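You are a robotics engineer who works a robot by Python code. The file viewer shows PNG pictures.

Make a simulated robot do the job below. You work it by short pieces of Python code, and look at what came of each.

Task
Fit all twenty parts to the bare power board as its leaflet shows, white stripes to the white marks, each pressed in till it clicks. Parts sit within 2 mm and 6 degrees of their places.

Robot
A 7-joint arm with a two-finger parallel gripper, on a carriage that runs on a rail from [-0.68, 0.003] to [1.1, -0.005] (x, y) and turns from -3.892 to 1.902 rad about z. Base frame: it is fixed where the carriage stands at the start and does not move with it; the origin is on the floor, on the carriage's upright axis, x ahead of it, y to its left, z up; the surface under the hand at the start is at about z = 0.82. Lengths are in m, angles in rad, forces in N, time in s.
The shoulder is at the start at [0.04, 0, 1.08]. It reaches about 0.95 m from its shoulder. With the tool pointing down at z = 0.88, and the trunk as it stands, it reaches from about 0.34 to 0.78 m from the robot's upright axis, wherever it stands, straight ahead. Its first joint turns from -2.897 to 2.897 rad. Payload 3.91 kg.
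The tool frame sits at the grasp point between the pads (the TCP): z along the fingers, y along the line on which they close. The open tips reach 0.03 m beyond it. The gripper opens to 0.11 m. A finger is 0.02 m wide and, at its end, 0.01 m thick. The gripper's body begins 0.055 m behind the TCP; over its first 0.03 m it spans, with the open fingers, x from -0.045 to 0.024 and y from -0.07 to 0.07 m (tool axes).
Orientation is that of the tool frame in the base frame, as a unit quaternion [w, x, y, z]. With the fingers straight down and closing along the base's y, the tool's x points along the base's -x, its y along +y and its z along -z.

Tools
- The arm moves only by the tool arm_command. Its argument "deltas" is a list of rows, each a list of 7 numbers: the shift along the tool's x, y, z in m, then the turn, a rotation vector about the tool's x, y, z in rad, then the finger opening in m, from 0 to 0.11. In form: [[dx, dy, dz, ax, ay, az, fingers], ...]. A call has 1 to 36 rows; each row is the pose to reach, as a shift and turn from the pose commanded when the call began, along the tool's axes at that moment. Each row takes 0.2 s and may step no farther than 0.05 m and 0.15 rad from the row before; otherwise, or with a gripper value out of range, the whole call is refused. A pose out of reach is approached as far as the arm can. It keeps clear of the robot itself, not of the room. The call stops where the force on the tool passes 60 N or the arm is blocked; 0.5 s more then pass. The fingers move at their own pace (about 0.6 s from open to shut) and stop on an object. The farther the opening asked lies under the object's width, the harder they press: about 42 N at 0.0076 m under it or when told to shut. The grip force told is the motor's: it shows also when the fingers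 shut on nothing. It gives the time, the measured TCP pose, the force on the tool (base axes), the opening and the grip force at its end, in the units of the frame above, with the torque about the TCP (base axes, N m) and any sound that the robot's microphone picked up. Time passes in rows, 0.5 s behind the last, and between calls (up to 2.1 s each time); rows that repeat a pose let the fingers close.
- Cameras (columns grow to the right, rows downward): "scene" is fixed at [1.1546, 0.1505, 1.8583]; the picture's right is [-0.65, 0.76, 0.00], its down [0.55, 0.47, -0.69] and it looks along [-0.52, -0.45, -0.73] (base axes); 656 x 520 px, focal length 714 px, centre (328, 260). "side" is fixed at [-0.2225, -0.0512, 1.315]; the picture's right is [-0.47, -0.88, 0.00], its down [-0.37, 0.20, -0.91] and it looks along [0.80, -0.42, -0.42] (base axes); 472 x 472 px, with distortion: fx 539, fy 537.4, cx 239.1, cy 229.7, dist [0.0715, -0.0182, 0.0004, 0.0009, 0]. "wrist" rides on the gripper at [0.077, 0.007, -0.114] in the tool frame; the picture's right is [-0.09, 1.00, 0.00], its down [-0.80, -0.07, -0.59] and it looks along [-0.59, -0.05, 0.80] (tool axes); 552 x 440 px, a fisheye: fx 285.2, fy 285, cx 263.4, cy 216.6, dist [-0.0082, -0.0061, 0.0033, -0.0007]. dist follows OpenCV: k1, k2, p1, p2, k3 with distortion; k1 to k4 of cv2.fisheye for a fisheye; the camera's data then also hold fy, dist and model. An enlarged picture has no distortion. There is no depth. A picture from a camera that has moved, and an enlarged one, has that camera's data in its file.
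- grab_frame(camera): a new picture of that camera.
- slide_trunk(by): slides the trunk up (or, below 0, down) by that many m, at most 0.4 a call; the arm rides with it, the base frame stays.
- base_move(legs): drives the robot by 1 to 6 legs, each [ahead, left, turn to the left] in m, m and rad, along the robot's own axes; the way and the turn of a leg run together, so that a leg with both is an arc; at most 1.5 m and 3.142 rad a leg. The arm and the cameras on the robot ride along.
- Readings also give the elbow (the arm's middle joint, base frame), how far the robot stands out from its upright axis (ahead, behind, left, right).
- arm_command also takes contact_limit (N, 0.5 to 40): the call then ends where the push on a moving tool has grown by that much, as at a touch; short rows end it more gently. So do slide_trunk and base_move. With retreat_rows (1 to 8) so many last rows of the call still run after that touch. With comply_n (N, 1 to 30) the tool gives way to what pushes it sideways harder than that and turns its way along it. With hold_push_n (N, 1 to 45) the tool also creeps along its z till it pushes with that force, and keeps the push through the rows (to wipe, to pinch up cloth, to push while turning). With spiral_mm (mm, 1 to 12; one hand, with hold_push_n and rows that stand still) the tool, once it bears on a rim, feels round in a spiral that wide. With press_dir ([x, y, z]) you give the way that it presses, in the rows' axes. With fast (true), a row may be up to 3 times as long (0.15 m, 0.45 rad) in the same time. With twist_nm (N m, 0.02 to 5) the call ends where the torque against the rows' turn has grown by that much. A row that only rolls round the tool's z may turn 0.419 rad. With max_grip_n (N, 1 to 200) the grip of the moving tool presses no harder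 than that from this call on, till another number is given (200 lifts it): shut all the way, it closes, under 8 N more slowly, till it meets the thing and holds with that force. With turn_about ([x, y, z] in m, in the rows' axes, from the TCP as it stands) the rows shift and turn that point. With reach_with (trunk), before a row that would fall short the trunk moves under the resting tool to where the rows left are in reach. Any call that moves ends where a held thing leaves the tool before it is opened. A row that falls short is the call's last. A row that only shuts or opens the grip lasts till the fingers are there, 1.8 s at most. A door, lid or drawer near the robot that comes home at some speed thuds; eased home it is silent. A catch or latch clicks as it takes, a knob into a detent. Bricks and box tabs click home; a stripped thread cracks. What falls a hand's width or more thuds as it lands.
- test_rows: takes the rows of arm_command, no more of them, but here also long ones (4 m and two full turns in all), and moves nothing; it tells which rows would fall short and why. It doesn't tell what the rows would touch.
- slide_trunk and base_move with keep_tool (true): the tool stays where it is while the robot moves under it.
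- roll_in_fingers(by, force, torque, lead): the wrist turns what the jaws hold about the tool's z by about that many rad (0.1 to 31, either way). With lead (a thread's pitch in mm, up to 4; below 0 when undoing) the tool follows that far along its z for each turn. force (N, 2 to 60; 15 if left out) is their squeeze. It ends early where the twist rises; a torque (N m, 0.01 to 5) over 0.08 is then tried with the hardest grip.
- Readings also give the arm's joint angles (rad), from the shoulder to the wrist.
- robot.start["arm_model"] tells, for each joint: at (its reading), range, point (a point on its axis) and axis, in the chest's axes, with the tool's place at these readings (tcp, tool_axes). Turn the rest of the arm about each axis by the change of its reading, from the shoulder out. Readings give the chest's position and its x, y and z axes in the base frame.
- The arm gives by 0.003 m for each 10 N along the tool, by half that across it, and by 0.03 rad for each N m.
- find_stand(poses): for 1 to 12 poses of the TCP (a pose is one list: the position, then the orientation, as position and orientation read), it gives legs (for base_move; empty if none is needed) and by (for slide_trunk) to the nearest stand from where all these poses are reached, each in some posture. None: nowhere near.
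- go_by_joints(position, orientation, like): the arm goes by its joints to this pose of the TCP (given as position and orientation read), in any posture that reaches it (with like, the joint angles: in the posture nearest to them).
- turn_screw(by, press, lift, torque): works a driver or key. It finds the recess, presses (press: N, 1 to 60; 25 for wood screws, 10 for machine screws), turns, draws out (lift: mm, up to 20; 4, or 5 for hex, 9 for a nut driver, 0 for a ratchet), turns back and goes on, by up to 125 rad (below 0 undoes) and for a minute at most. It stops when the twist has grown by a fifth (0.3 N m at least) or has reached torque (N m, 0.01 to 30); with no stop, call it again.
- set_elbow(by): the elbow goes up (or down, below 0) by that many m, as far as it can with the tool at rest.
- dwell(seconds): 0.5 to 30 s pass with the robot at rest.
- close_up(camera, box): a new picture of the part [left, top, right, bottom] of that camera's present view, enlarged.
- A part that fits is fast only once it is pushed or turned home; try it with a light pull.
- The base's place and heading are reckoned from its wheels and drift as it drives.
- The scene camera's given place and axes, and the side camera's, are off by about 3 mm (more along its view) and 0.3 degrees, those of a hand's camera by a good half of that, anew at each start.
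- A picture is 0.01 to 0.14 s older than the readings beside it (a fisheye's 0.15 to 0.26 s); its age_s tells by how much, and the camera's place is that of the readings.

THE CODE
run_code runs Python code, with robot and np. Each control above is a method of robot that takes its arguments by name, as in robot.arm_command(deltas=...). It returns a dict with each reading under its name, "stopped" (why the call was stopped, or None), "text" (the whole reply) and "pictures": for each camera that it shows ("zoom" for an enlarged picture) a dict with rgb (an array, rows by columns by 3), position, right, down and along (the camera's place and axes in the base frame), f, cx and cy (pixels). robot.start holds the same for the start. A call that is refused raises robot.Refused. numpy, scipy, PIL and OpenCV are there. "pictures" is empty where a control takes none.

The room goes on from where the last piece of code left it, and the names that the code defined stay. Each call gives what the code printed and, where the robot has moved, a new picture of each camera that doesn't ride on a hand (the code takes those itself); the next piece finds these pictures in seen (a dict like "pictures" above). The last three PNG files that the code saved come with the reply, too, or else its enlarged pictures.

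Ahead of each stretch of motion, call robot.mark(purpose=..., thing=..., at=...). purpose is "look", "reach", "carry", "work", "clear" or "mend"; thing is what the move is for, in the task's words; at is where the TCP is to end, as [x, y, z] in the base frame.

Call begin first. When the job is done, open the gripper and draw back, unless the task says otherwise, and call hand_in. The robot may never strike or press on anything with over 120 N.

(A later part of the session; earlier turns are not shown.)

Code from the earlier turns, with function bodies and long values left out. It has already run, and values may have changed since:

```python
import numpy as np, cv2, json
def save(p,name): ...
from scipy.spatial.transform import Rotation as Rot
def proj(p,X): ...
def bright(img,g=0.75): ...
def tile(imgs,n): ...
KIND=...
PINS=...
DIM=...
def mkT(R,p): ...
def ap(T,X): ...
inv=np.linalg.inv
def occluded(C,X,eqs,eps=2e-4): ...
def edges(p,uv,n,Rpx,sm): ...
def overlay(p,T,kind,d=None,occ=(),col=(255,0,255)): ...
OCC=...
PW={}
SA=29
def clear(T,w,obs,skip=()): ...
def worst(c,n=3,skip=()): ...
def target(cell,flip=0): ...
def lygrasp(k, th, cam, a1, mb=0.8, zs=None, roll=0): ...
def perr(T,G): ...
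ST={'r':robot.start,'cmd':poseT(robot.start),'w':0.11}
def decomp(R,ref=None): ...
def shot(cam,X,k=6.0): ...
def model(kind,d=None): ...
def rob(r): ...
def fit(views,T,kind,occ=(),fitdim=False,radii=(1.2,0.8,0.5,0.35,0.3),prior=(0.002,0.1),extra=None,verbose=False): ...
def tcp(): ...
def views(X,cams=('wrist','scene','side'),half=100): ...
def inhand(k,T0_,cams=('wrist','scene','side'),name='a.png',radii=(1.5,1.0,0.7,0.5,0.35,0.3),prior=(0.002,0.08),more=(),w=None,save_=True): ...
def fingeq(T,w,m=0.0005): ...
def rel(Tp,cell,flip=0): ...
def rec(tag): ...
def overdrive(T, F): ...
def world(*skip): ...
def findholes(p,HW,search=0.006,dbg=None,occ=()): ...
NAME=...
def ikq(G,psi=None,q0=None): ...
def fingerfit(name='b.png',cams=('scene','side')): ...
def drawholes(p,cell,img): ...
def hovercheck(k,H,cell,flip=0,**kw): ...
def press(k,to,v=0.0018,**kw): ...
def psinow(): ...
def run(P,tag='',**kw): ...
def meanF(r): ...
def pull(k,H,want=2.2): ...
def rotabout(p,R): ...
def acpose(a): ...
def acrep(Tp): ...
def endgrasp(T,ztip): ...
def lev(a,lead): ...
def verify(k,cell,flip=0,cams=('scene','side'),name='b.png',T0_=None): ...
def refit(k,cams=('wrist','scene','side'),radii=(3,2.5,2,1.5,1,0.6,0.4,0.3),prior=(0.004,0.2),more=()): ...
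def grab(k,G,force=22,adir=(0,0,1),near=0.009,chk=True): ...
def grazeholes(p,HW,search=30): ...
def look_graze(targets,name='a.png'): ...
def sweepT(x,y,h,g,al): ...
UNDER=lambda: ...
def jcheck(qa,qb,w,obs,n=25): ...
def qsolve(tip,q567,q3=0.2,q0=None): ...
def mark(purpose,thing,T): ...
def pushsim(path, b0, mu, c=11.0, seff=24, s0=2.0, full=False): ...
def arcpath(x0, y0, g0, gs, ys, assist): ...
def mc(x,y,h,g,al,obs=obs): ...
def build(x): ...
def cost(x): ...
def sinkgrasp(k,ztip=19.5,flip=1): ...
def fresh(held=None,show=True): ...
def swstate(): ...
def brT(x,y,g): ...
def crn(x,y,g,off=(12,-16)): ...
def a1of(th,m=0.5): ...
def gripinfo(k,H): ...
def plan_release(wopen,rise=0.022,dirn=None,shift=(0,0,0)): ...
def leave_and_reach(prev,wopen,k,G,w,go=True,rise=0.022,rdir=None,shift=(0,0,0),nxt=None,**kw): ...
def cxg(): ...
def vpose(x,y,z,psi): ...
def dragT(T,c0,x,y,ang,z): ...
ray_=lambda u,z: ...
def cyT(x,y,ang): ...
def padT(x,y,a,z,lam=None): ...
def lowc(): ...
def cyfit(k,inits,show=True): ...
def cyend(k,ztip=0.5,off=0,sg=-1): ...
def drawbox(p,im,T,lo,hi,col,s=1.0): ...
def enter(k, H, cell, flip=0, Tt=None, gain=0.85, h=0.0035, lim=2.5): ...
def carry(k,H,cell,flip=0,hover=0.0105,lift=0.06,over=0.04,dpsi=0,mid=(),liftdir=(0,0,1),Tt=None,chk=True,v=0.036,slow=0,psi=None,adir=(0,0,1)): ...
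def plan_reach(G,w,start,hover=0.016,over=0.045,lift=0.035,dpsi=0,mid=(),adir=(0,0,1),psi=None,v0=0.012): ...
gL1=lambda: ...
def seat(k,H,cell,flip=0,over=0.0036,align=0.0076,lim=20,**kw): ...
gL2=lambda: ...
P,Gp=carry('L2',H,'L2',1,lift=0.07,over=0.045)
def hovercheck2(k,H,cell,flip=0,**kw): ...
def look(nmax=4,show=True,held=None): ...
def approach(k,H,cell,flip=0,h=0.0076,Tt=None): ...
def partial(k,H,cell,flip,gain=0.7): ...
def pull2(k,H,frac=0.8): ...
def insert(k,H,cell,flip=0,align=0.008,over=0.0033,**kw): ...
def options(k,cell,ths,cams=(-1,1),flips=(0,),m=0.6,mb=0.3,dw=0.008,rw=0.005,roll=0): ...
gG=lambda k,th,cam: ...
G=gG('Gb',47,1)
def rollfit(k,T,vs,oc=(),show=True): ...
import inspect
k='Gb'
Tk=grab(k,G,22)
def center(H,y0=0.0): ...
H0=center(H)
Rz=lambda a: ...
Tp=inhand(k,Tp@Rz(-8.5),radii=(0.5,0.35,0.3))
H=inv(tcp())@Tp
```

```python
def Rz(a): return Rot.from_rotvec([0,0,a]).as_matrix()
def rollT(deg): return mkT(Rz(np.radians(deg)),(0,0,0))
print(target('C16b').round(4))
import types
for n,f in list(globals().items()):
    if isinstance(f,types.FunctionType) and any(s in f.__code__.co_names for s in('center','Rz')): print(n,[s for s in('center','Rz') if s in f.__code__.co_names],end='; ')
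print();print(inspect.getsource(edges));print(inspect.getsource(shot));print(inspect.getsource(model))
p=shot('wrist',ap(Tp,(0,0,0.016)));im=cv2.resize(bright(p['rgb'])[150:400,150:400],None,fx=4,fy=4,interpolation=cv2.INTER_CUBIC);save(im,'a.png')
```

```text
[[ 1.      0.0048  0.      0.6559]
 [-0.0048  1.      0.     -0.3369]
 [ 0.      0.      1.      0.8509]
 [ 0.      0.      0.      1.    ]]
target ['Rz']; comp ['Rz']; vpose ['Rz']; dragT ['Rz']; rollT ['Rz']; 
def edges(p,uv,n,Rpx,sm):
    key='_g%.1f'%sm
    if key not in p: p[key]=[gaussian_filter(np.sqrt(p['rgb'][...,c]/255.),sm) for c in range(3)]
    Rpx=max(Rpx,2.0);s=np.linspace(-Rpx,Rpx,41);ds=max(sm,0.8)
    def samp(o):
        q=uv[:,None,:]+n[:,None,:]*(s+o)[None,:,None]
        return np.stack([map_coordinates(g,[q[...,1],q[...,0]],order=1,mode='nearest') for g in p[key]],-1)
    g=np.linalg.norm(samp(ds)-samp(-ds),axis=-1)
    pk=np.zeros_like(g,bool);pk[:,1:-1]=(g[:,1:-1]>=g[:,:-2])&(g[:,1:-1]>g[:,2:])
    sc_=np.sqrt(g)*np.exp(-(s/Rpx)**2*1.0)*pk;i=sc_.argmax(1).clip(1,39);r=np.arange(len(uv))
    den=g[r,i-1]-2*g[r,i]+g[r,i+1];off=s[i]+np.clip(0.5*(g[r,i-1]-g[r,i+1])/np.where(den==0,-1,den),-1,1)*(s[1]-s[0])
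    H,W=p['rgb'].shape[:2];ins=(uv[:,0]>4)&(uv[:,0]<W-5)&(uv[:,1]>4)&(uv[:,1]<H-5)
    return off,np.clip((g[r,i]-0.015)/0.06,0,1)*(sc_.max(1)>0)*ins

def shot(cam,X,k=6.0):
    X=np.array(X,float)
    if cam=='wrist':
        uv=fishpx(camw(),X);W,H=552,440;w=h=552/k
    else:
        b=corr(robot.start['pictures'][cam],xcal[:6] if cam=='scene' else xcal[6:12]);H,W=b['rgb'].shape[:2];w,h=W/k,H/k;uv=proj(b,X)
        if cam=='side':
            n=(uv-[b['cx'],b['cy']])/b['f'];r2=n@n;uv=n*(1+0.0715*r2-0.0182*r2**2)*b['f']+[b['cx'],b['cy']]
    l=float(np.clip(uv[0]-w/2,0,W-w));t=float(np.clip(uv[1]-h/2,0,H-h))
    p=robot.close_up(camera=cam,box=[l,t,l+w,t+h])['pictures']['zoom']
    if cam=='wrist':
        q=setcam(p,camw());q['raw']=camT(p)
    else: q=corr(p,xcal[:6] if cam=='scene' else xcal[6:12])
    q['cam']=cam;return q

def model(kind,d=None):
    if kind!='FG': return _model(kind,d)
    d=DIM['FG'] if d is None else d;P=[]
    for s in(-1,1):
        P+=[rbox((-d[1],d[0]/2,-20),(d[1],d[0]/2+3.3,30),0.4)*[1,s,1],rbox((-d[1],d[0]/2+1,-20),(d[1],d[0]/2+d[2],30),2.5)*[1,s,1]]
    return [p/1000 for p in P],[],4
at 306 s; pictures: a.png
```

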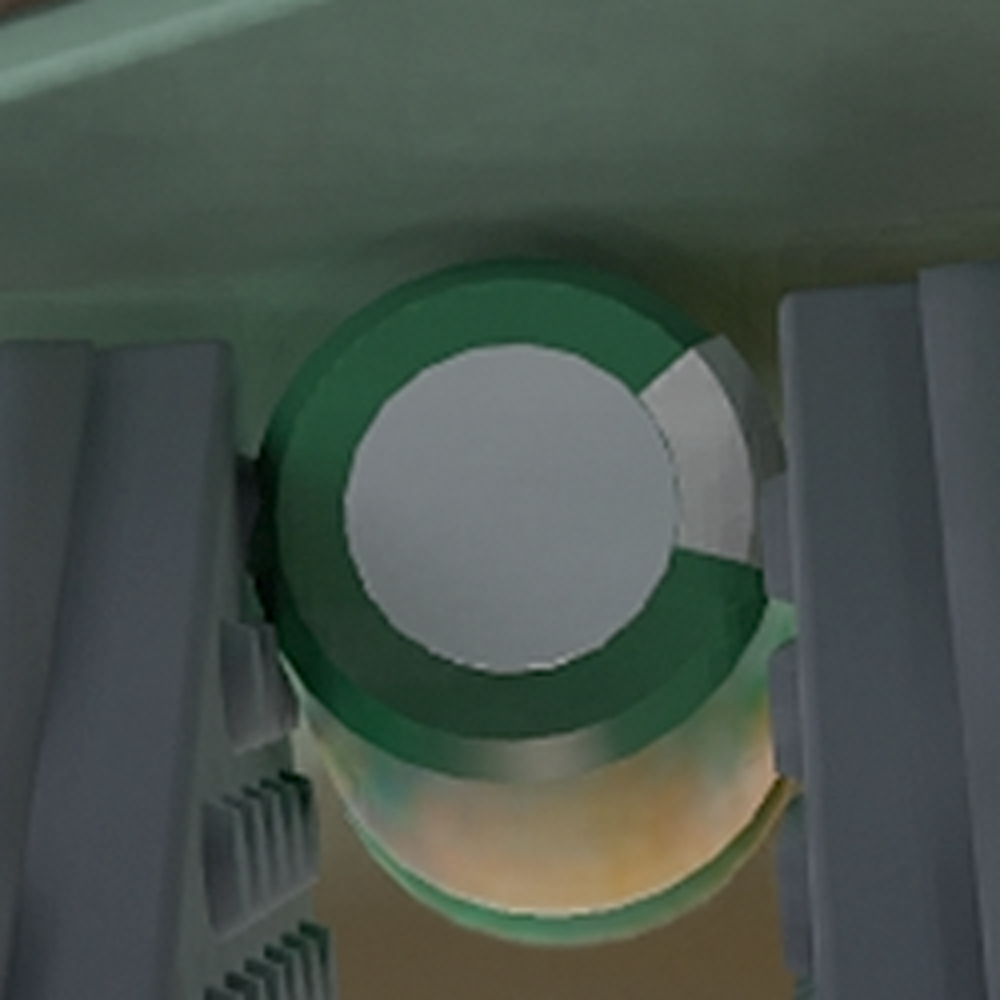

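```python
def backp(v,uv,T,z):
    d=np.outer((uv[:,0]-v['cx'])/v['f'],v['right'])+np.outer((uv[:,1]-v['cy'])/v['f'],v['down'])+np.array(v['along']);Ti=inv(T);c=ap(Ti,np.array(v['position']));d=d@Ti[:3,:3].T
    return c+d*((z-c[2])/d[:,2])[:,None]
def discpts(v,T,kind,oc,R=0.9):
    r,h=np.array(DIM[kind][:2])/1000;an=np.radians(np.arange(0,360,8.));n=np.c_[-np.sin(an),np.cos(an),0*an];keep=np.abs((np.degrees(an)+180)%360-180)>45;n=n[keep]
    C=np.array(v['position']);d=C-ap(T,(0,0,h))
    if d@T[:3,2]/np.linalg.norm(d)<0.35: return None
    X=ap(T,n*0.62*r+[0,0,h]);ok=~occluded(C,X,oc) if len(oc) else np.ones(len(X),bool)
    if ok.sum()<15: return None
    X=X[ok];uv=proj(v,X);nn=proj(v,X+n[ok]@T[:3,:3].T*1e-4)-uv;nn/=np.linalg.norm(nn,axis=1)[:,None];pxm=v['f']/((X[0]-C)@v['along'])/1000
    off,w=edges(v,uv,nn,R*pxm,round(max(0.6,0.08*pxm),1));return (uv+nn*off[:,None])[w>0.5]
def canfit(k,T0_,held=True,cams=('wrist','scene','side'),radii=(0.8,0.5,0.35,0.3),prior=(0.0015,0.06),name='a.png',more=(),vs=None,rollit=True):
    kind=KIND[k];T=tcp();r,h=np.array(DIM[kind][:2])/1000
    if vs is None: vs=views(ap(T0_,(0,0,0.35*h)),cams)
    oc=fingeq(T,ST['r']['gripper_width']+0.001,0.0006)+list(more);Tp=T0_
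    for it in range(3):
        D=[(v,u) for v in vs for u in[discpts(v,Tp,kind,oc,R=(1.2,0.6,0.4)[it])] if u is not None and len(u)>12]
        def extra(Tc):
            o=[]
            for v,u in D:
                q=np.linalg.norm(backp(v,u,Tc,h)[:,:2],axis=1);o.append(rob((q-np.median(q))*1000/0.1)*(0.7 if v['cam']=='wrist' else 0.35))
            if held: o.append(ap(inv(T)@Tc,np.array([[0,0,0],[0,0,h]]))[:,1]/0.00012)
            return np.concatenate(o) if o else np.zeros(1)
        Tp,d,e=fit(vs,Tp,kind,oc,radii=radii if it==0 else radii[-2:],prior=prior,extra=extra)
        if rollit:
            o=[x for x in rollfit(k,Tp,vs,oc,show=it==2) if len(x[2])==2 and abs(x[2][1][1]-x[2][0][1]-2*SA)<12]
            if o: Tp=Tp@rollT(np.average([np.mean([a for _,a,_ in x[2]]) for x in o],weights=[3 if x[0]=='wrist' else 1 for x in o]))
    ST['vs']=vs;ST['oc']=oc
    print('canfit',k,'shift',(perr(T0_,Tp)[:3]*1000).round(2),'rot(part axes)',np.degrees(Rot.from_matrix(T0_[:3,:3].T@Tp[:3,:3]).as_rotvec()).round(1),'res',round(e,3),'disc',[(v['cam'],len(u),round(np.median(np.linalg.norm(backp(v,u,Tp,h)[:,:2],axis=1))/r,3)) for v,u in D])
    if name: save(tile([canov(v,Tp,kind,oc) for v in vs],3),name)
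    return Tp
def canov(v,Tp,kind,oc):
    im=overlay(v,Tp,kind,None,oc);r,h=np.array(DIM[kind][:2])/1000;an=np.radians(np.arange(0,360,15.));X=np.c_[-np.sin(an),np.cos(an),0*an]*0.62*r+[0,0,h]
    X=np.vstack([X]+[[[-np.sin(a)*f*r,np.cos(a)*f*r,h] for f in(0.68,0.76,0.84)] for a in np.radians([-27,27])])
    if (np.array(v['position'])-Tp[:3,3])@Tp[:3,2]>0:
        for u in proj(v,ap(Tp,X)): cv2.circle(im,(int(round(u[0]*16)),int(round(u[1]*16))),20,(255,255,0),-1,cv2.LINE_AA,4)
    return im
Tp=canfit(k,tcp()@center(H));H=inv(tcp())@Tp;gripinfo(k,H);print(H.round(4))
Gp=target('C16b')@inv(H);print(Gp.round(3),decomp(Gp[:3,:3]),worst(clear(Gp,0.0115,world()),5),worst(clear(Gp,0.0175,world()),5),ikq(Gp))
```

```text
stripe edges ('wrist', 'top', [(-1, -29.1, 0.45), (1, 28.4, 0.48)]) -> roll -0.4
canfit Gb shift [0.18 0.09 0.11] rot(part axes) [ 0.8 -1.6 -5.7] res 0.057 disc [('wrist', 34, np.float64(0.644))]
finger tip corners in part frame [[-5.6, 1.1, 16.9], [8.5, -1.4, 2.8]] hand axis [-0.7   0.1  -0.71]
[[-0.7004  0.1271  0.7023 -0.0059]
 [ 0.159   0.9871 -0.0201  0.0001]
 [-0.6958  0.0976 -0.7116  0.038 ]
 [ 0.      0.      0.      1.    ]]
[[-0.7    0.164 -0.695  0.678]
 [ 0.13   0.986  0.101 -0.34 ]
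 [ 0.702 -0.02  -0.712  0.882]
 [ 0.     0.     0.     1.   ]] [ 0.112   0.771  -0.1728] ['under:2.5', 'board:2.5', 'clip:6.8', 'Fb:7.5', 'CYa:17.6'] ['under:2.4', 'board:2.4', 'clip:6.8', 'Fb:8.2', 'CYa:16.6'] ('e0.0 m0.46 j6 [ 0.53  1.04 -0.11  1.27 -0.24  1.54 -0.36]', np.float64(3.441572546925723e-16), np.float64(0.46478947267862436))
at 306 s; pictures: a.png
```

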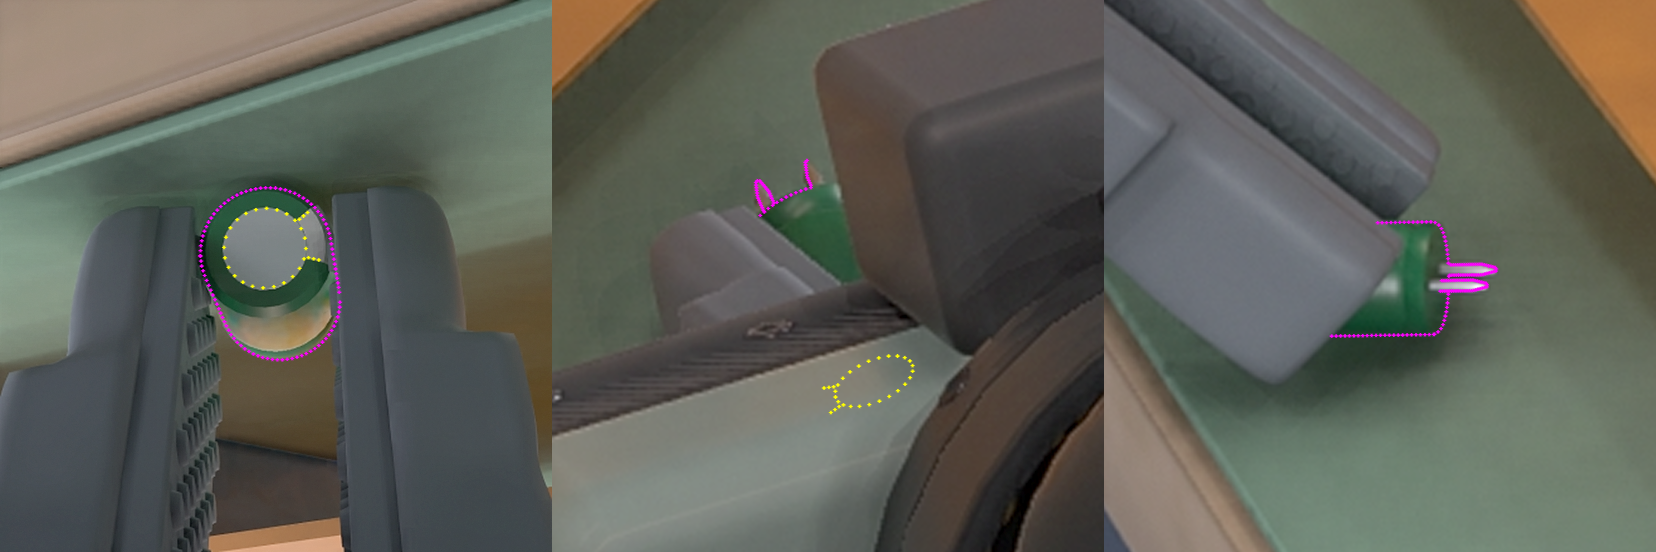

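```python
P,Gp=carry(k,H,'C16b',0,lift=0.07,over=0.04)
```

```text
28 rows; held-under:4.5@24 held-board:4.5@24 held-table:9.2@0 table:9.6@0 under:13.0@24 board:13.0@24 clip:14.1@24
  ik err 0.0 margin 0.42 joint/row (np.int64(6), 20) [ 0.54  1.02 -0.11  1.28 -0.25  1.56 -0.36]
  test: every row is in reach
at 306 s; pictures: scene, side
```

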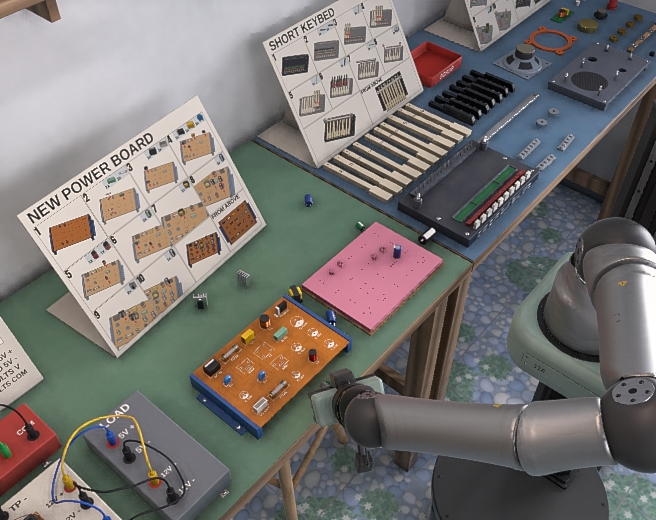

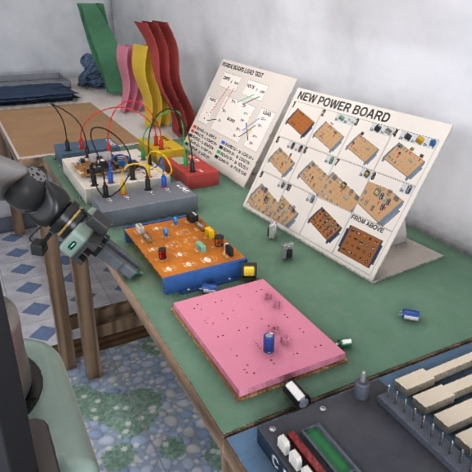

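```python
def canhover(k,H,cell,flip=0,prior=(0.0007,0.03),**kw):
    look(held=(k,H));rec('hover '+cell)
    D=rel(tcp()@H,cell,flip)
    Tp=canfit(k,tcp()@H,prior=prior,name=None,radii=(0.5,0.35,0.3),**kw);H=inv(tcp())@Tp;D=rel(Tp,cell,flip)
    print('pin tips off holes',[((ap(D,(x/1000,y/1000,-0.006))-(x/1000,y/1000,0))*1000).round(2) for x,y in PINS[KIND[k]]])
    save(tile([drawholes(v,cell,canov(v,Tp,KIND[k],ST['oc'])) for v in ST['vs']],3),'a.png');return H
mark('carry',NAME[KIND[k]],Gp);r=run(P,'carry Gb')
H1=canhover(k,H,'C16b')
```

```text
[carry Gb] n=28 t=312.1 stop=None F=[0.0, 0.2, -0.1] M=[0.02, 0.01, -0.03] w=11.5 g=18.8 q=[ 0.36  1.06 -0.43  1.28 -0.02  1.54 -0.54] ['mean force: [0.04, -0.24, 0.35]']
seen-read [-0.96  1.83 -1.64  1.54  0.37 -0.81] n 17 res 0.07 sig [0.1  0.08 0.11] 
goal-seen [ 1.42  2.21 -0.17 -4.   -1.45  0.95]
part in place frame: mm [-1.45 -2.08 10.72] deg [ 0.2  0.1 -0.1]
  stripe edges ('wrist', 'top', [(-1, -28.5, 0.18), (1, 29.8, 0.32)]) -> roll 0.7
  stripe edges ('scene', 'top', [(1, 35.1, 0.26)]) -> roll 6.1
  stripe edges ('side', 'top', [(1, 22.0, 0.24)]) -> roll -7.0
  stripe edges ('side', 'side', [(1, 30.0, 0.32)]) -> roll 1.0
canfit Gb shift [ 0.02 -0.18  1.72] rot(part axes) [-0.6  1.5 -0.3] res 0.054 disc [('wrist', 34, np.float64(0.629)), ('scene', 17, np.float64(0.661))]
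part in place frame: mm [-1.43 -2.25 12.43] deg [-0.4  1.5 -0.4]
pin tips off holes [array([-1.61, -2.29,  6.45]), array([-1.58, -2.29,  6.42])]
at 312 s; pictures: scene, side, a.png
```

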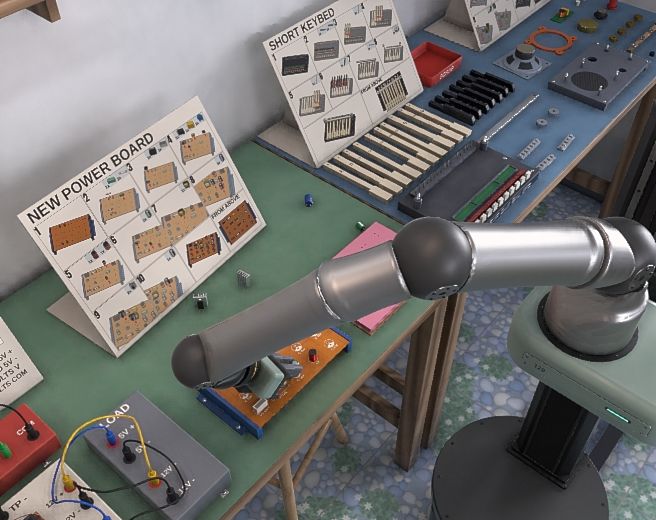

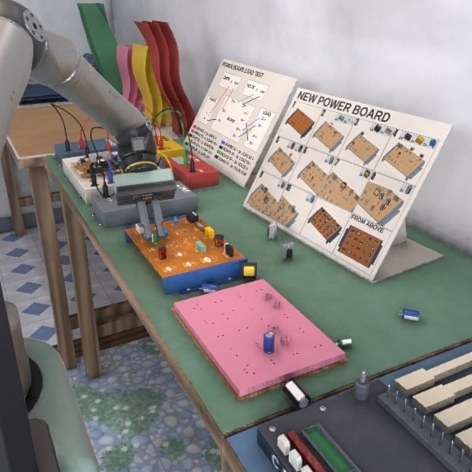

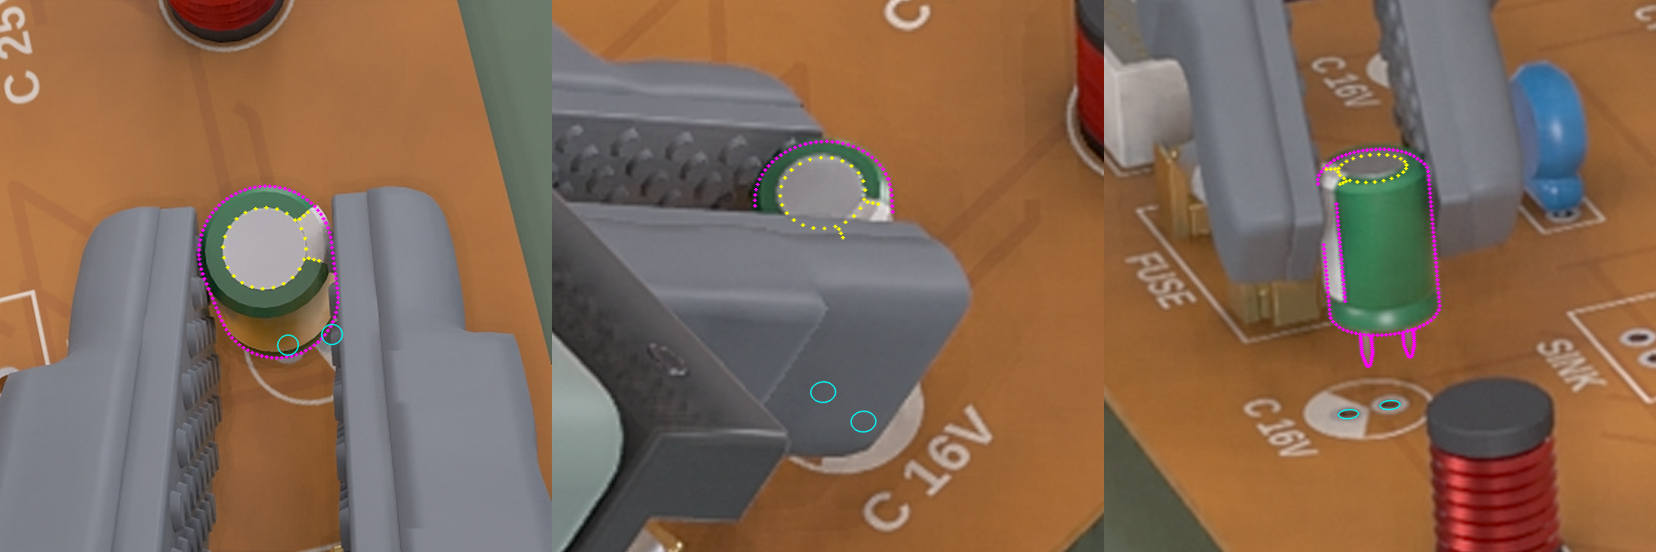

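```python
gripinfo(k,H1)
H=H1;approach(k,H,'C16b')
```

```text
finger tip corners in part frame [[-6.0, 1.1, 15.0], [8.4, -1.2, 1.3]] hand axis [-0.68  0.1  -0.73]
[approach Gb] n=6 t=313.4 stop=None F=[-0.2, -0.5, 0.0] M=[0.0, -0.01, 0.01] w=11.5 g=19.3 q=[ 0.36  1.05 -0.42  1.3  -0.01  1.5  -0.54] ['mean force: [-0.04, 0.07, -0.05]']
seen-read [-0.73  0.41 -1.02  1.97 -2.33 -0.79] n 16 res 0.08 sig [0.09 0.09 0.11] 
goal-seen [-1.12  0.26  0.02  1.92  3.12 -0.02]
part in place frame: mm [ 1.22 -0.31  7.51] deg [-0.1 -0.2  0. ]
pin tips off holes [array([ 1.24, -0.32,  1.51]), array([ 1.24, -0.32,  1.5 ])]
at 313 s; pictures: scene, side, a.png
```

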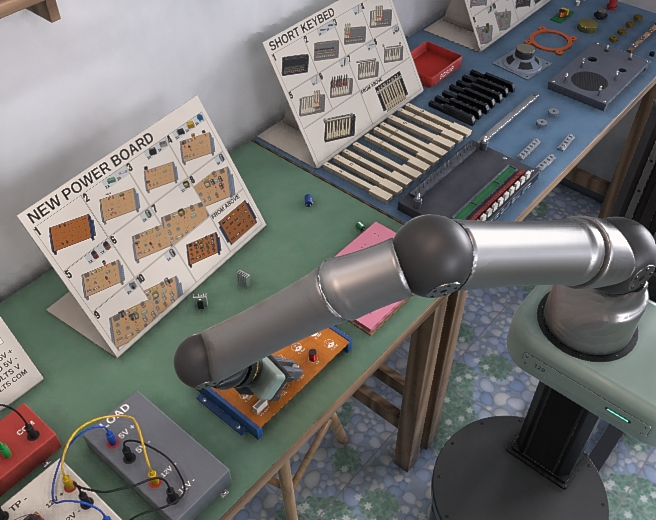

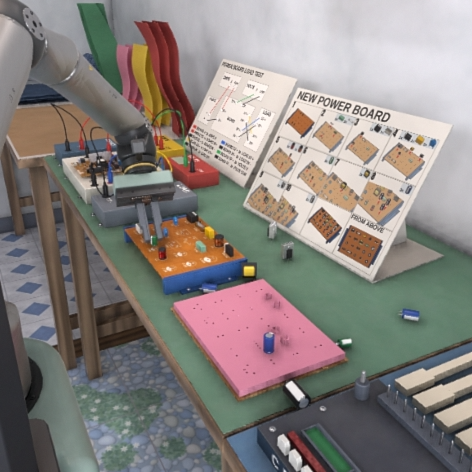

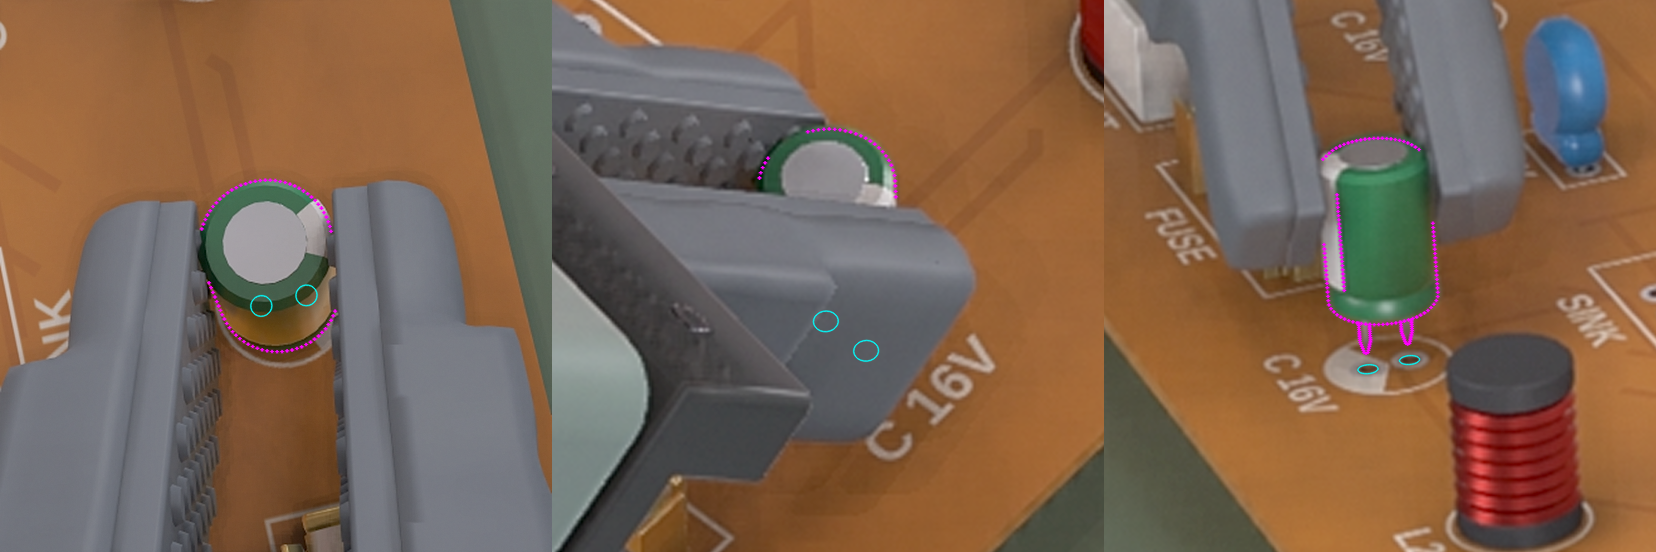

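```python
ok=seat(k,H,'C16b',0,over=0.0032,align=0.007,Tt=partial(k,H,'C16b',0,0.75))
```

```text
[insert Gb] n=8 t=315.2 stop=None F=[-0.2, -3.3, 7.2] M=[-0.05, 0.17, 0.04] w=11.5 g=19.2 q=[ 0.35  1.07 -0.42  1.29 -0.01  1.5  -0.53] ['mean force: [-0.96, -2.59, 7.1]', 'heard: snap']
7.1 N -> ease off 2.5 mm
[ease Gb] n=4 t=316.1 stop=None F=[-3.6, 0.2, -2.3] M=[0.01, 0.03, 0.0] w=11.5 g=19.3 q=[ 0.36  1.07 -0.42  1.29 -0.01  1.5  -0.54] []
seen-read [-1.64 -0.11 -2.1   0.9   0.62  1.65] n 16 res 0.18 sig [0.1  0.07 0.14] 
goal-seen [-0.19 -0.81 -0.42  0.61 -4.24  1.19]
part in place frame: mm [ 0.37  0.74 -0.22] deg [-0.   0.2 -0.1]
SEATED
at 316 s; pictures: scene, side, a.png
```

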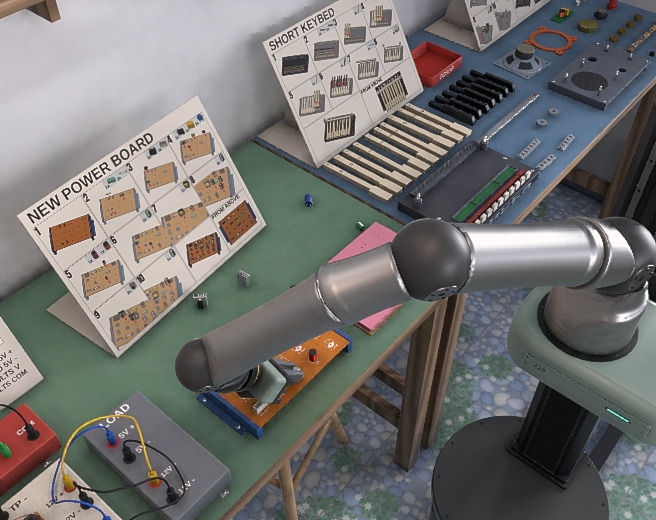

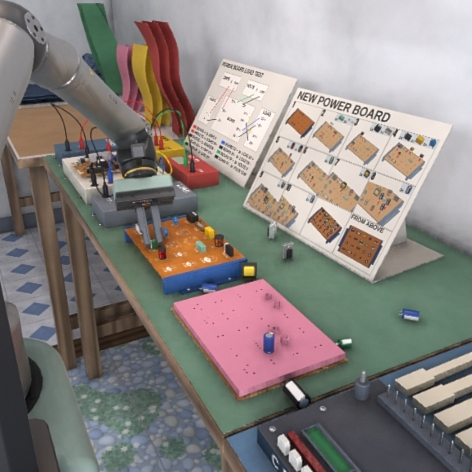

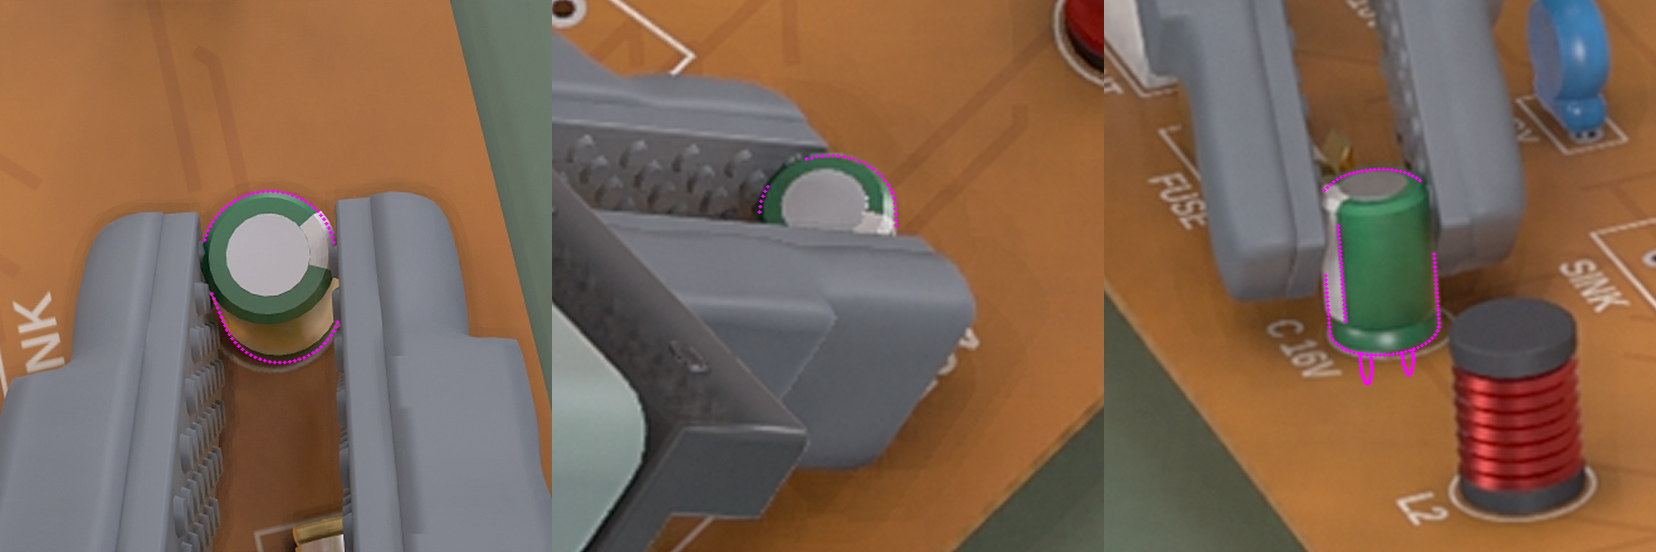

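```python
k='Ga';print(PW[k].round(4))
Tp=canfit(k,PW[k],held=False,cams=('scene','side'),radii=(1.5,1,0.6,0.4,0.3),prior=(0.002,0.1),more=OCC)
print(Tp.round(4))
options(k,'C16a',(40,45,50,55),m=0.9,mb=0.8)
```

```text
[[ 0.8007 -0.5411 -0.2571  0.2834]
 [-0.2179  0.1368 -0.9663 -0.4856]
 [ 0.558   0.8298 -0.0084  0.8273]
 [ 0.      0.      0.      1.    ]]
  stripe edges ('scene', 'side', [(-1, -30.1, 0.33)]) -> roll -1.1
  stripe edges ('side', 'side', [(-1, -32.1, 0.34), (1, 30.7, 0.28)]) -> roll -0.7
canfit Ga shift [ 0.03  0.01 -0.01] rot(part axes) [-0.2  0.  -0.8] res 0.051 disc []
[[ 0.8082 -0.529  -0.2588  0.2834]
 [-0.2198  0.1368 -0.9659 -0.4856]
 [ 0.5464  0.8375 -0.0057  0.8273]
 [ 0.      0.      0.      1.    ]]
Ga 40 -1 pick ['foam:6.9', 'foambase:9.6', 'table*:45.1', 'Ba*:48.8'] psi -1.83 e0.0 m0.50 j6 [ 1.65  1.08 -0.    1.24  0.11  1.51  0.13]
       C16a axis [-0.43 -0.64 -0.64] ['DC:2.5', 'rail:3.6', 'CYa:17.3', 'clip:19.7'] psi -2.17 e0.0 m0.78 j7 [ 0.12  1.02 -0.4   1.48 -0.63  1.    2.22]
Ga 40 1 pick ['foam:6.9', 'foambase:9.6', 'table*:46.9', 'keys*:50.0'] psi 1.31 e0.0 m0.36 j7 [ 2.01  1.2   0.67  1.24 -0.41  1.56 -2.65]
       C16a axis [-0.43 -0.64 -0.64] ['DC:2.5', 'rail:3.6', 'CYa:17.3', 'clip:19.7'] psi 0.97 e0.0 m0.92 j6 [ 0.26  0.99 -0.19  1.48 -0.81  1.08 -0.82]
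Ga 45 -1 pick ['foam:7.0', 'foambase:10.0', 'table*:37.6', 'Ba*:43.0'] psi -1.83 e0.0 m0.38 j6 [1.66 1.14 0.02 1.15 0.11 1.62 0.14]
       C16a axis [-0.4  -0.59 -0.7 ] ['rail:3.3', 'DC:3.4', 'CYa:17.0', 'clip:19.7'] psi -2.17 e0.0 m0.83 j7 [ 0.16  0.98 -0.36  1.5  -0.59  0.96  2.18]
Ga 45 1 pick ['foam:7.0', 'foambase:10.0', 'table*:32.5', 'keys*:40.3'] psi 1.31 e0.0 m0.33 j7 [ 1.98  1.25  0.66  1.15 -0.37  1.67 -2.67]
       C16a axis [-0.4  -0.59 -0.7 ] ['rail:3.3', 'DC:3.4', 'CYa:17.0', 'clip:19.7'] psi 0.97 e0.0 m0.98 j6 [ 0.29  0.95 -0.18  1.5  -0.76  1.03 -0.87]
Ga 50 -1 pick ['foam:7.3', 'foambase:10.2', 'table*:29.8', 'Ba*:37.8'] psi -1.83 e0.0 m0.27 j6 [1.67 1.21 0.04 1.06 0.1  1.74 0.15]
       C16a axis [-0.36 -0.54 -0.76] ['rail:2.9', 'DC:4.2', 'CYa:16.7', 'clip:19.7'] psi -2.17 e0.0 m0.88 j7 [ 0.21  0.94 -0.32  1.51 -0.56  0.92  2.13]
Ga 50 1 pick ['foam:7.3', 'foambase:10.2', 'table*:17.9', 'keys*:31.3'] psi 1.31 e0.0 m0.24 j6 [ 1.95  1.3   0.63  1.06 -0.34  1.77 -2.69]
       C16a axis [-0.36 -0.54 -0.76] ['rail:2.9', 'DC:4.2', 'CYa:16.7', 'clip:19.7'] psi 0.97 e0.0 m1.03 j6 [ 0.32  0.92 -0.16  1.51 -0.7   0.98 -0.92]
Ga 55 -1 pick ['foam:7.7', 'foambase:10.1', 'table*:21.8', 'Ba*:32.2'] psi -1.83 e0.0 m0.16 j6 [1.69 1.28 0.07 0.96 0.1  1.85 0.17]
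       C16a axis [-0.33 -0.48 -0.81] ['rail:2.6', 'DC:4.9', 'CYa:16.5', 'clip:19.7'] psi -2.17 e0.0 m0.93 j7 [ 0.26  0.91 -0.28  1.53 -0.51  0.89  2.07]
Ga 55 1 pick ['table*:3.1', 'foam:7.7', 'foambase:10.1', 'keys*:25.0'] psi 1.31 e0.0 m0.13 j6 [ 1.92  1.35  0.6   0.96 -0.3   1.88 -2.71]
       C16a axis [-0.33 -0.48 -0.81] ['rail:2.6', 'DC:4.9', 'CYa:16.5', 'clip:19.7'] psi 0.97 e0.0 m1.04 j4 [ 0.35  0.89 -0.15  1.53 -0.64  0.93 -0.99]
at 316 s; pictures: a.png
```

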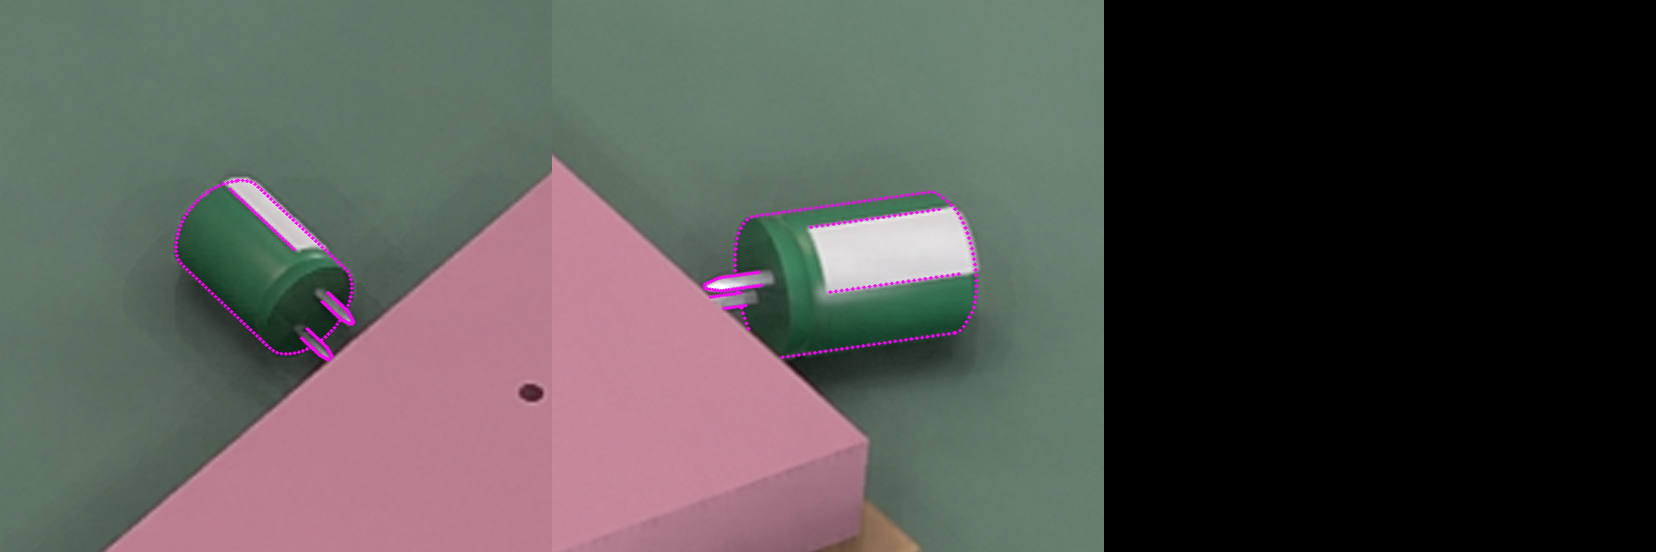

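```python
PW[k]=Tp;G=lygrasp(k,46,-1,a1of(46,1.3),0.9)
P1,P2=leave_and_reach('Gb',0.0185,k,G,0.022,go=False,rise=0.024,hover=0.014,lift=0.04,over=0.05,psi=-1.83)
print(P2[:,:3].round(3)[::3])
```

```text
31 rows; under:0.5@0 board:0.5@0 clip:5.6@0 Fb:7.3@0 Ga:7.8@27 table:14.9@27 CYa:15.2@0
  ik err 0.0 margin 0.29 joint/row (np.int64(6), 23) [ 1.6   1.13 -0.1   1.14  0.2   1.67  0.08]
  test: every row is in reach
26 rows; Ga:7.8@22 table:14.9@22 foam:15.7@22 foambase:19.8@22 Fb:36.6@0 under:41.8@0 board:41.8@0
[[ 0.66  -0.338  0.903]
 [ 0.602 -0.362  0.921]
 [ 0.534 -0.391  0.916]
 [ 0.465 -0.419  0.911]
 [ 0.397 -0.448  0.906]
 [ 0.329 -0.477  0.9  ]
 [ 0.28  -0.497  0.876]
 [ 0.28  -0.497  0.848]
 [ 0.28  -0.497  0.847]]
at 316 s; pictures: scene, side
```

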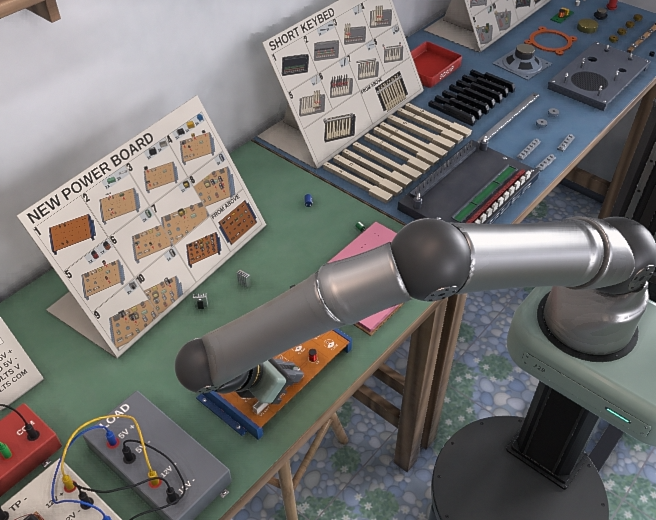

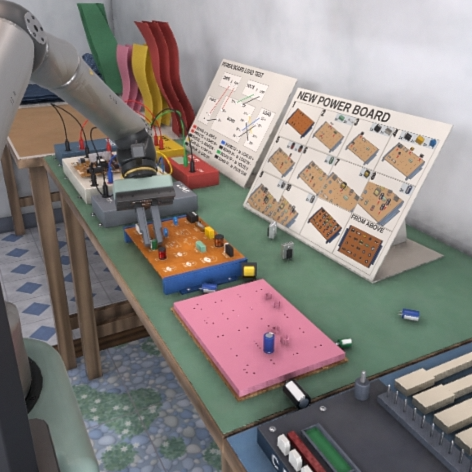

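```python
leave_and_reach('Gb',0.0185,k,G,0.022,go=True,rise=0.024,hover=0.014,lift=0.04,over=0.05,psi=-1.83)
Tv,_=verify('Gb','C16b',0)
Tp=canfit(k,PW[k],held=False,radii=(2,1.5,1,0.6,0.4,0.3),prior=(0.002,0.1),more=OCC)
```

```text
31 rows; under:0.5@0 board:0.5@0 clip:5.6@0 Fb:7.3@0 Ga:7.8@27 table:14.9@27 CYa:15.2@0
  ik err 0.0 margin 0.29 joint/row (np.int64(6), 23) [ 1.6   1.13 -0.1   1.14  0.2   1.67  0.08]
  test: every row is in reach
26 rows; Ga:7.8@22 table:14.9@22 foam:15.7@22 foambase:19.8@22 Fb:36.6@0 under:41.8@0 board:41.8@0
[release] n=5 t=318.2 stop=None F=[0.3, 0.1, -0.2] M=[-0.03, 0.0, -0.01] w=18.6 g=0.1 q=[ 0.35  1.02 -0.42  1.31 -0.02  1.53 -0.55] []
[to Ga] n=26 t=323.5 stop=None F=[-0.1, -0.2, 0.2] M=[0.02, 0.01, 0.02] w=22.1 g=0.1 q=[ 1.34  1.22 -0.61  1.15  0.56  1.77 -0.16] ['mean force: [0.1, -0.18, 0.19]']
seen-read [ 0.66 -1.58 -0.39 -0.96  0.46 -0.55] n 26 res 0.13 sig [0.1  0.09 0.14] 
goal-seen [-0.03 -0.21 -1.86 -0.24 -6.73  0.81]
part in place frame: mm [0.18 0.8  0.04] deg [-0.   0.7  0.1]
  stripe edges ('wrist', 'side', [(-1, -28.8, 0.45)]) -> roll 0.2
  stripe edges ('scene', 'side', [(-1, -30.3, 0.33)]) -> roll -1.3
  stripe edges ('side', 'side', [(-1, -32.1, 0.34), (1, 30.0, 0.25)]) -> roll -1.1
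canfit Ga shift [ 0.06 -0.06 -0.01] rot(part axes) [0.4 0.3 1.6] res 0.059 disc []
at 324 s; pictures: scene, side, b.png, a.png
```

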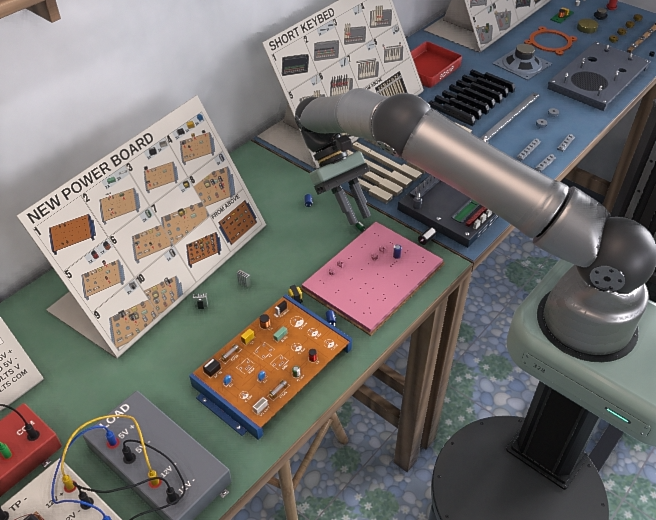

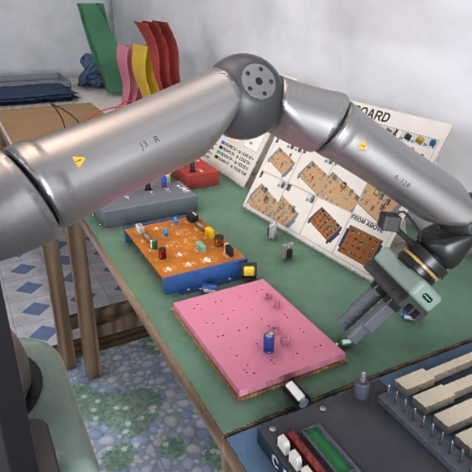

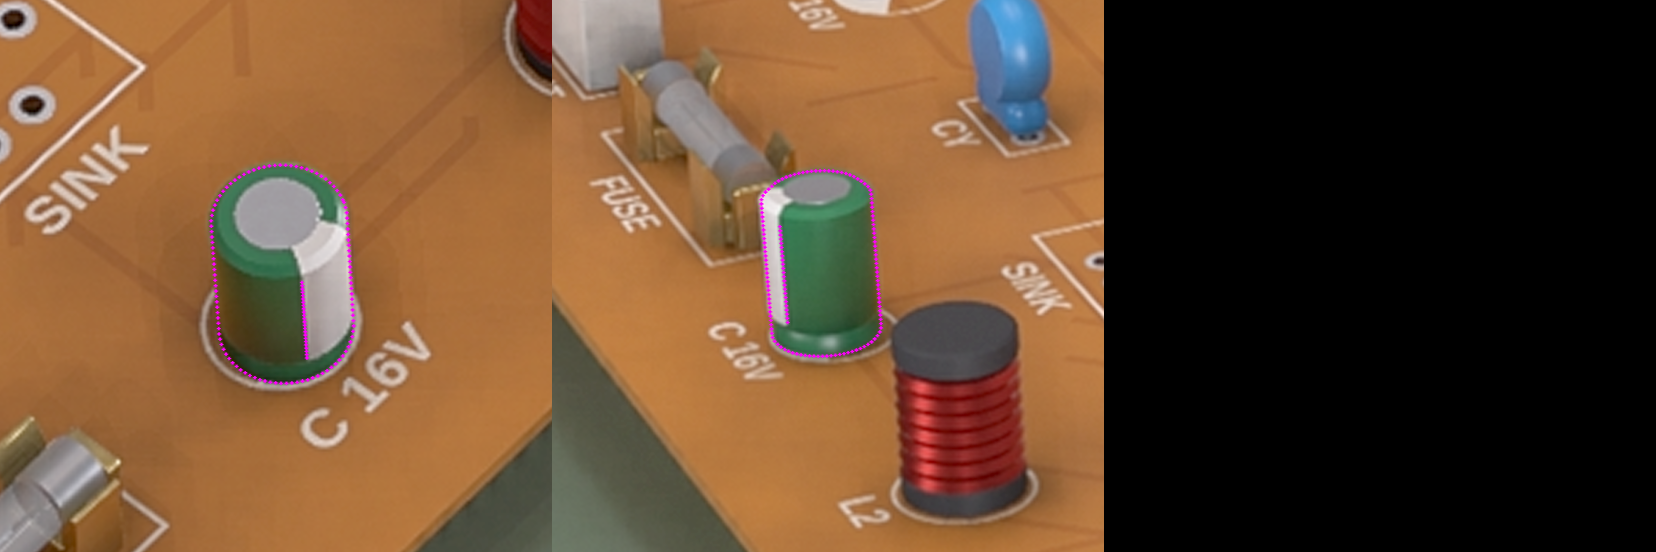

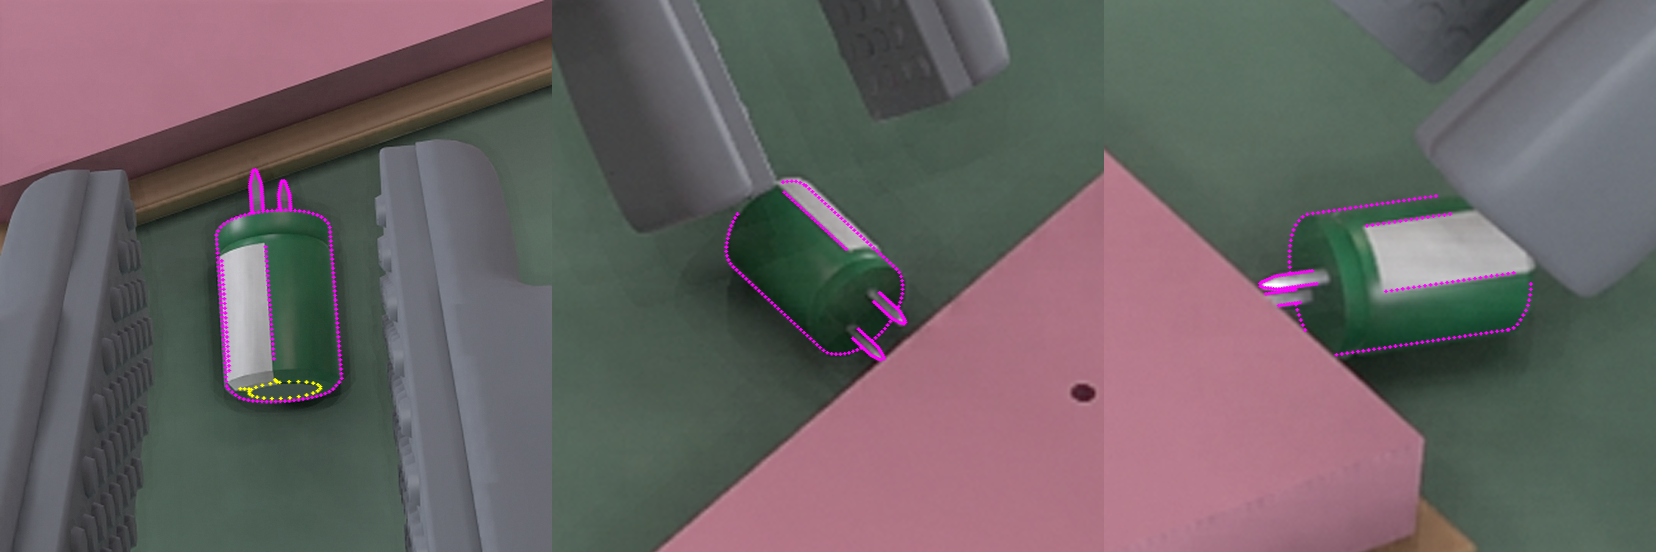

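```python
PW[k]=Tp;G=lygrasp(k,46,-1,a1of(46,1.3),0.9)
Tk=grab(k,G,22);Tp=canfit(k,tcp()@center(inv(tcp())@Tk),radii=(1.5,1,0.6,0.4,0.3),prior=(0.002,0.1),more=OCC);H=inv(tcp())@Tp;gripinfo(k,H);print(H.round(4))
Gp=target('C16a')@inv(H);print(Gp[:3,2].round(2),decomp(Gp[:3,:3]),worst(clear(Gp,0.0115,world()),5),worst(clear(Gp,0.0175,world()),5),ikq(Gp)[0])
P,Gp=carry(k,H,'C16a',0,lift=0.06,over=0.045,psi=-2.17)
```

```text
5 rows; table:0.9@3 foam:7.4@3 foambase:10.4@3 table*:36.1@3 Ba*:41.2@3 keys*:44.0@3 leaflet2*:71.8@3
[grip Ga] n=6 t=325.4 stop=None F=[-0.6, -0.4, 0.5] M=[0.02, -0.02, 0.03] w=11.3 g=19.8 q=[ 1.35  1.24 -0.6   1.13  0.56  1.75 -0.17] ['mean force: [-0.03, 0.07, 0.08]']
seen-read [ 0.29 -1.23 -1.91 -0.82 -0.59 -1.25] n 19 res 0.12 sig [0.09 0.06 0.15] 
goal-seen [-0.23 -0.2   0.01  1.74  5.89  1.52]
  stripe edges ('wrist', 'side', [(-1, -28.5, 0.37)]) -> roll 0.5
  stripe edges ('scene', 'side', [(-1, -31.8, 0.31)]) -> roll -2.8
canfit Ga shift [-0.16  0.1   0.13] rot(part axes) [-0.8  0.3  0.8] res 0.054 disc []
finger tip corners in part frame [[5.3, 7.1, 1.2], [-3.0, -4.7, 15.0]] hand axis [-0.4  -0.56 -0.72]
[[ 0.4141  0.5933 -0.6903  0.0044]
 [ 0.8178 -0.5755 -0.0041 -0.0002]
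 [-0.3997 -0.5628 -0.7235  0.037 ]
 [ 0.      0.      0.      1.    ]]
[-0.4  -0.56 -0.72] [-0.6191  0.4442 -2.1872] ['under:1.1', 'board:1.1', 'rail:5.4', 'DC:5.5', 'CYa:19.2'] ['under:1.1', 'board:1.1', 'rail:3.3', 'DC:4.1', 'CYa:17.2'] e0.0 m0.84 j7 [ 0.19  0.97 -0.34  1.49 -0.57  0.97  2.16]
25 rows; held-under:4.5@21 held-board:4.5@21 held-foam:5.9@0 held-table:8.6@0 held-foambase:9.0@0 table:9.1@0 under:11.6@21
  ik err 0.0 margin 0.26 joint/row (np.int64(6), 1) [ 0.05  1.01 -0.56  1.49 -0.35  0.92  2.  ]
  test: every row is in reach
at 325 s; pictures: scene, side, a.png
```

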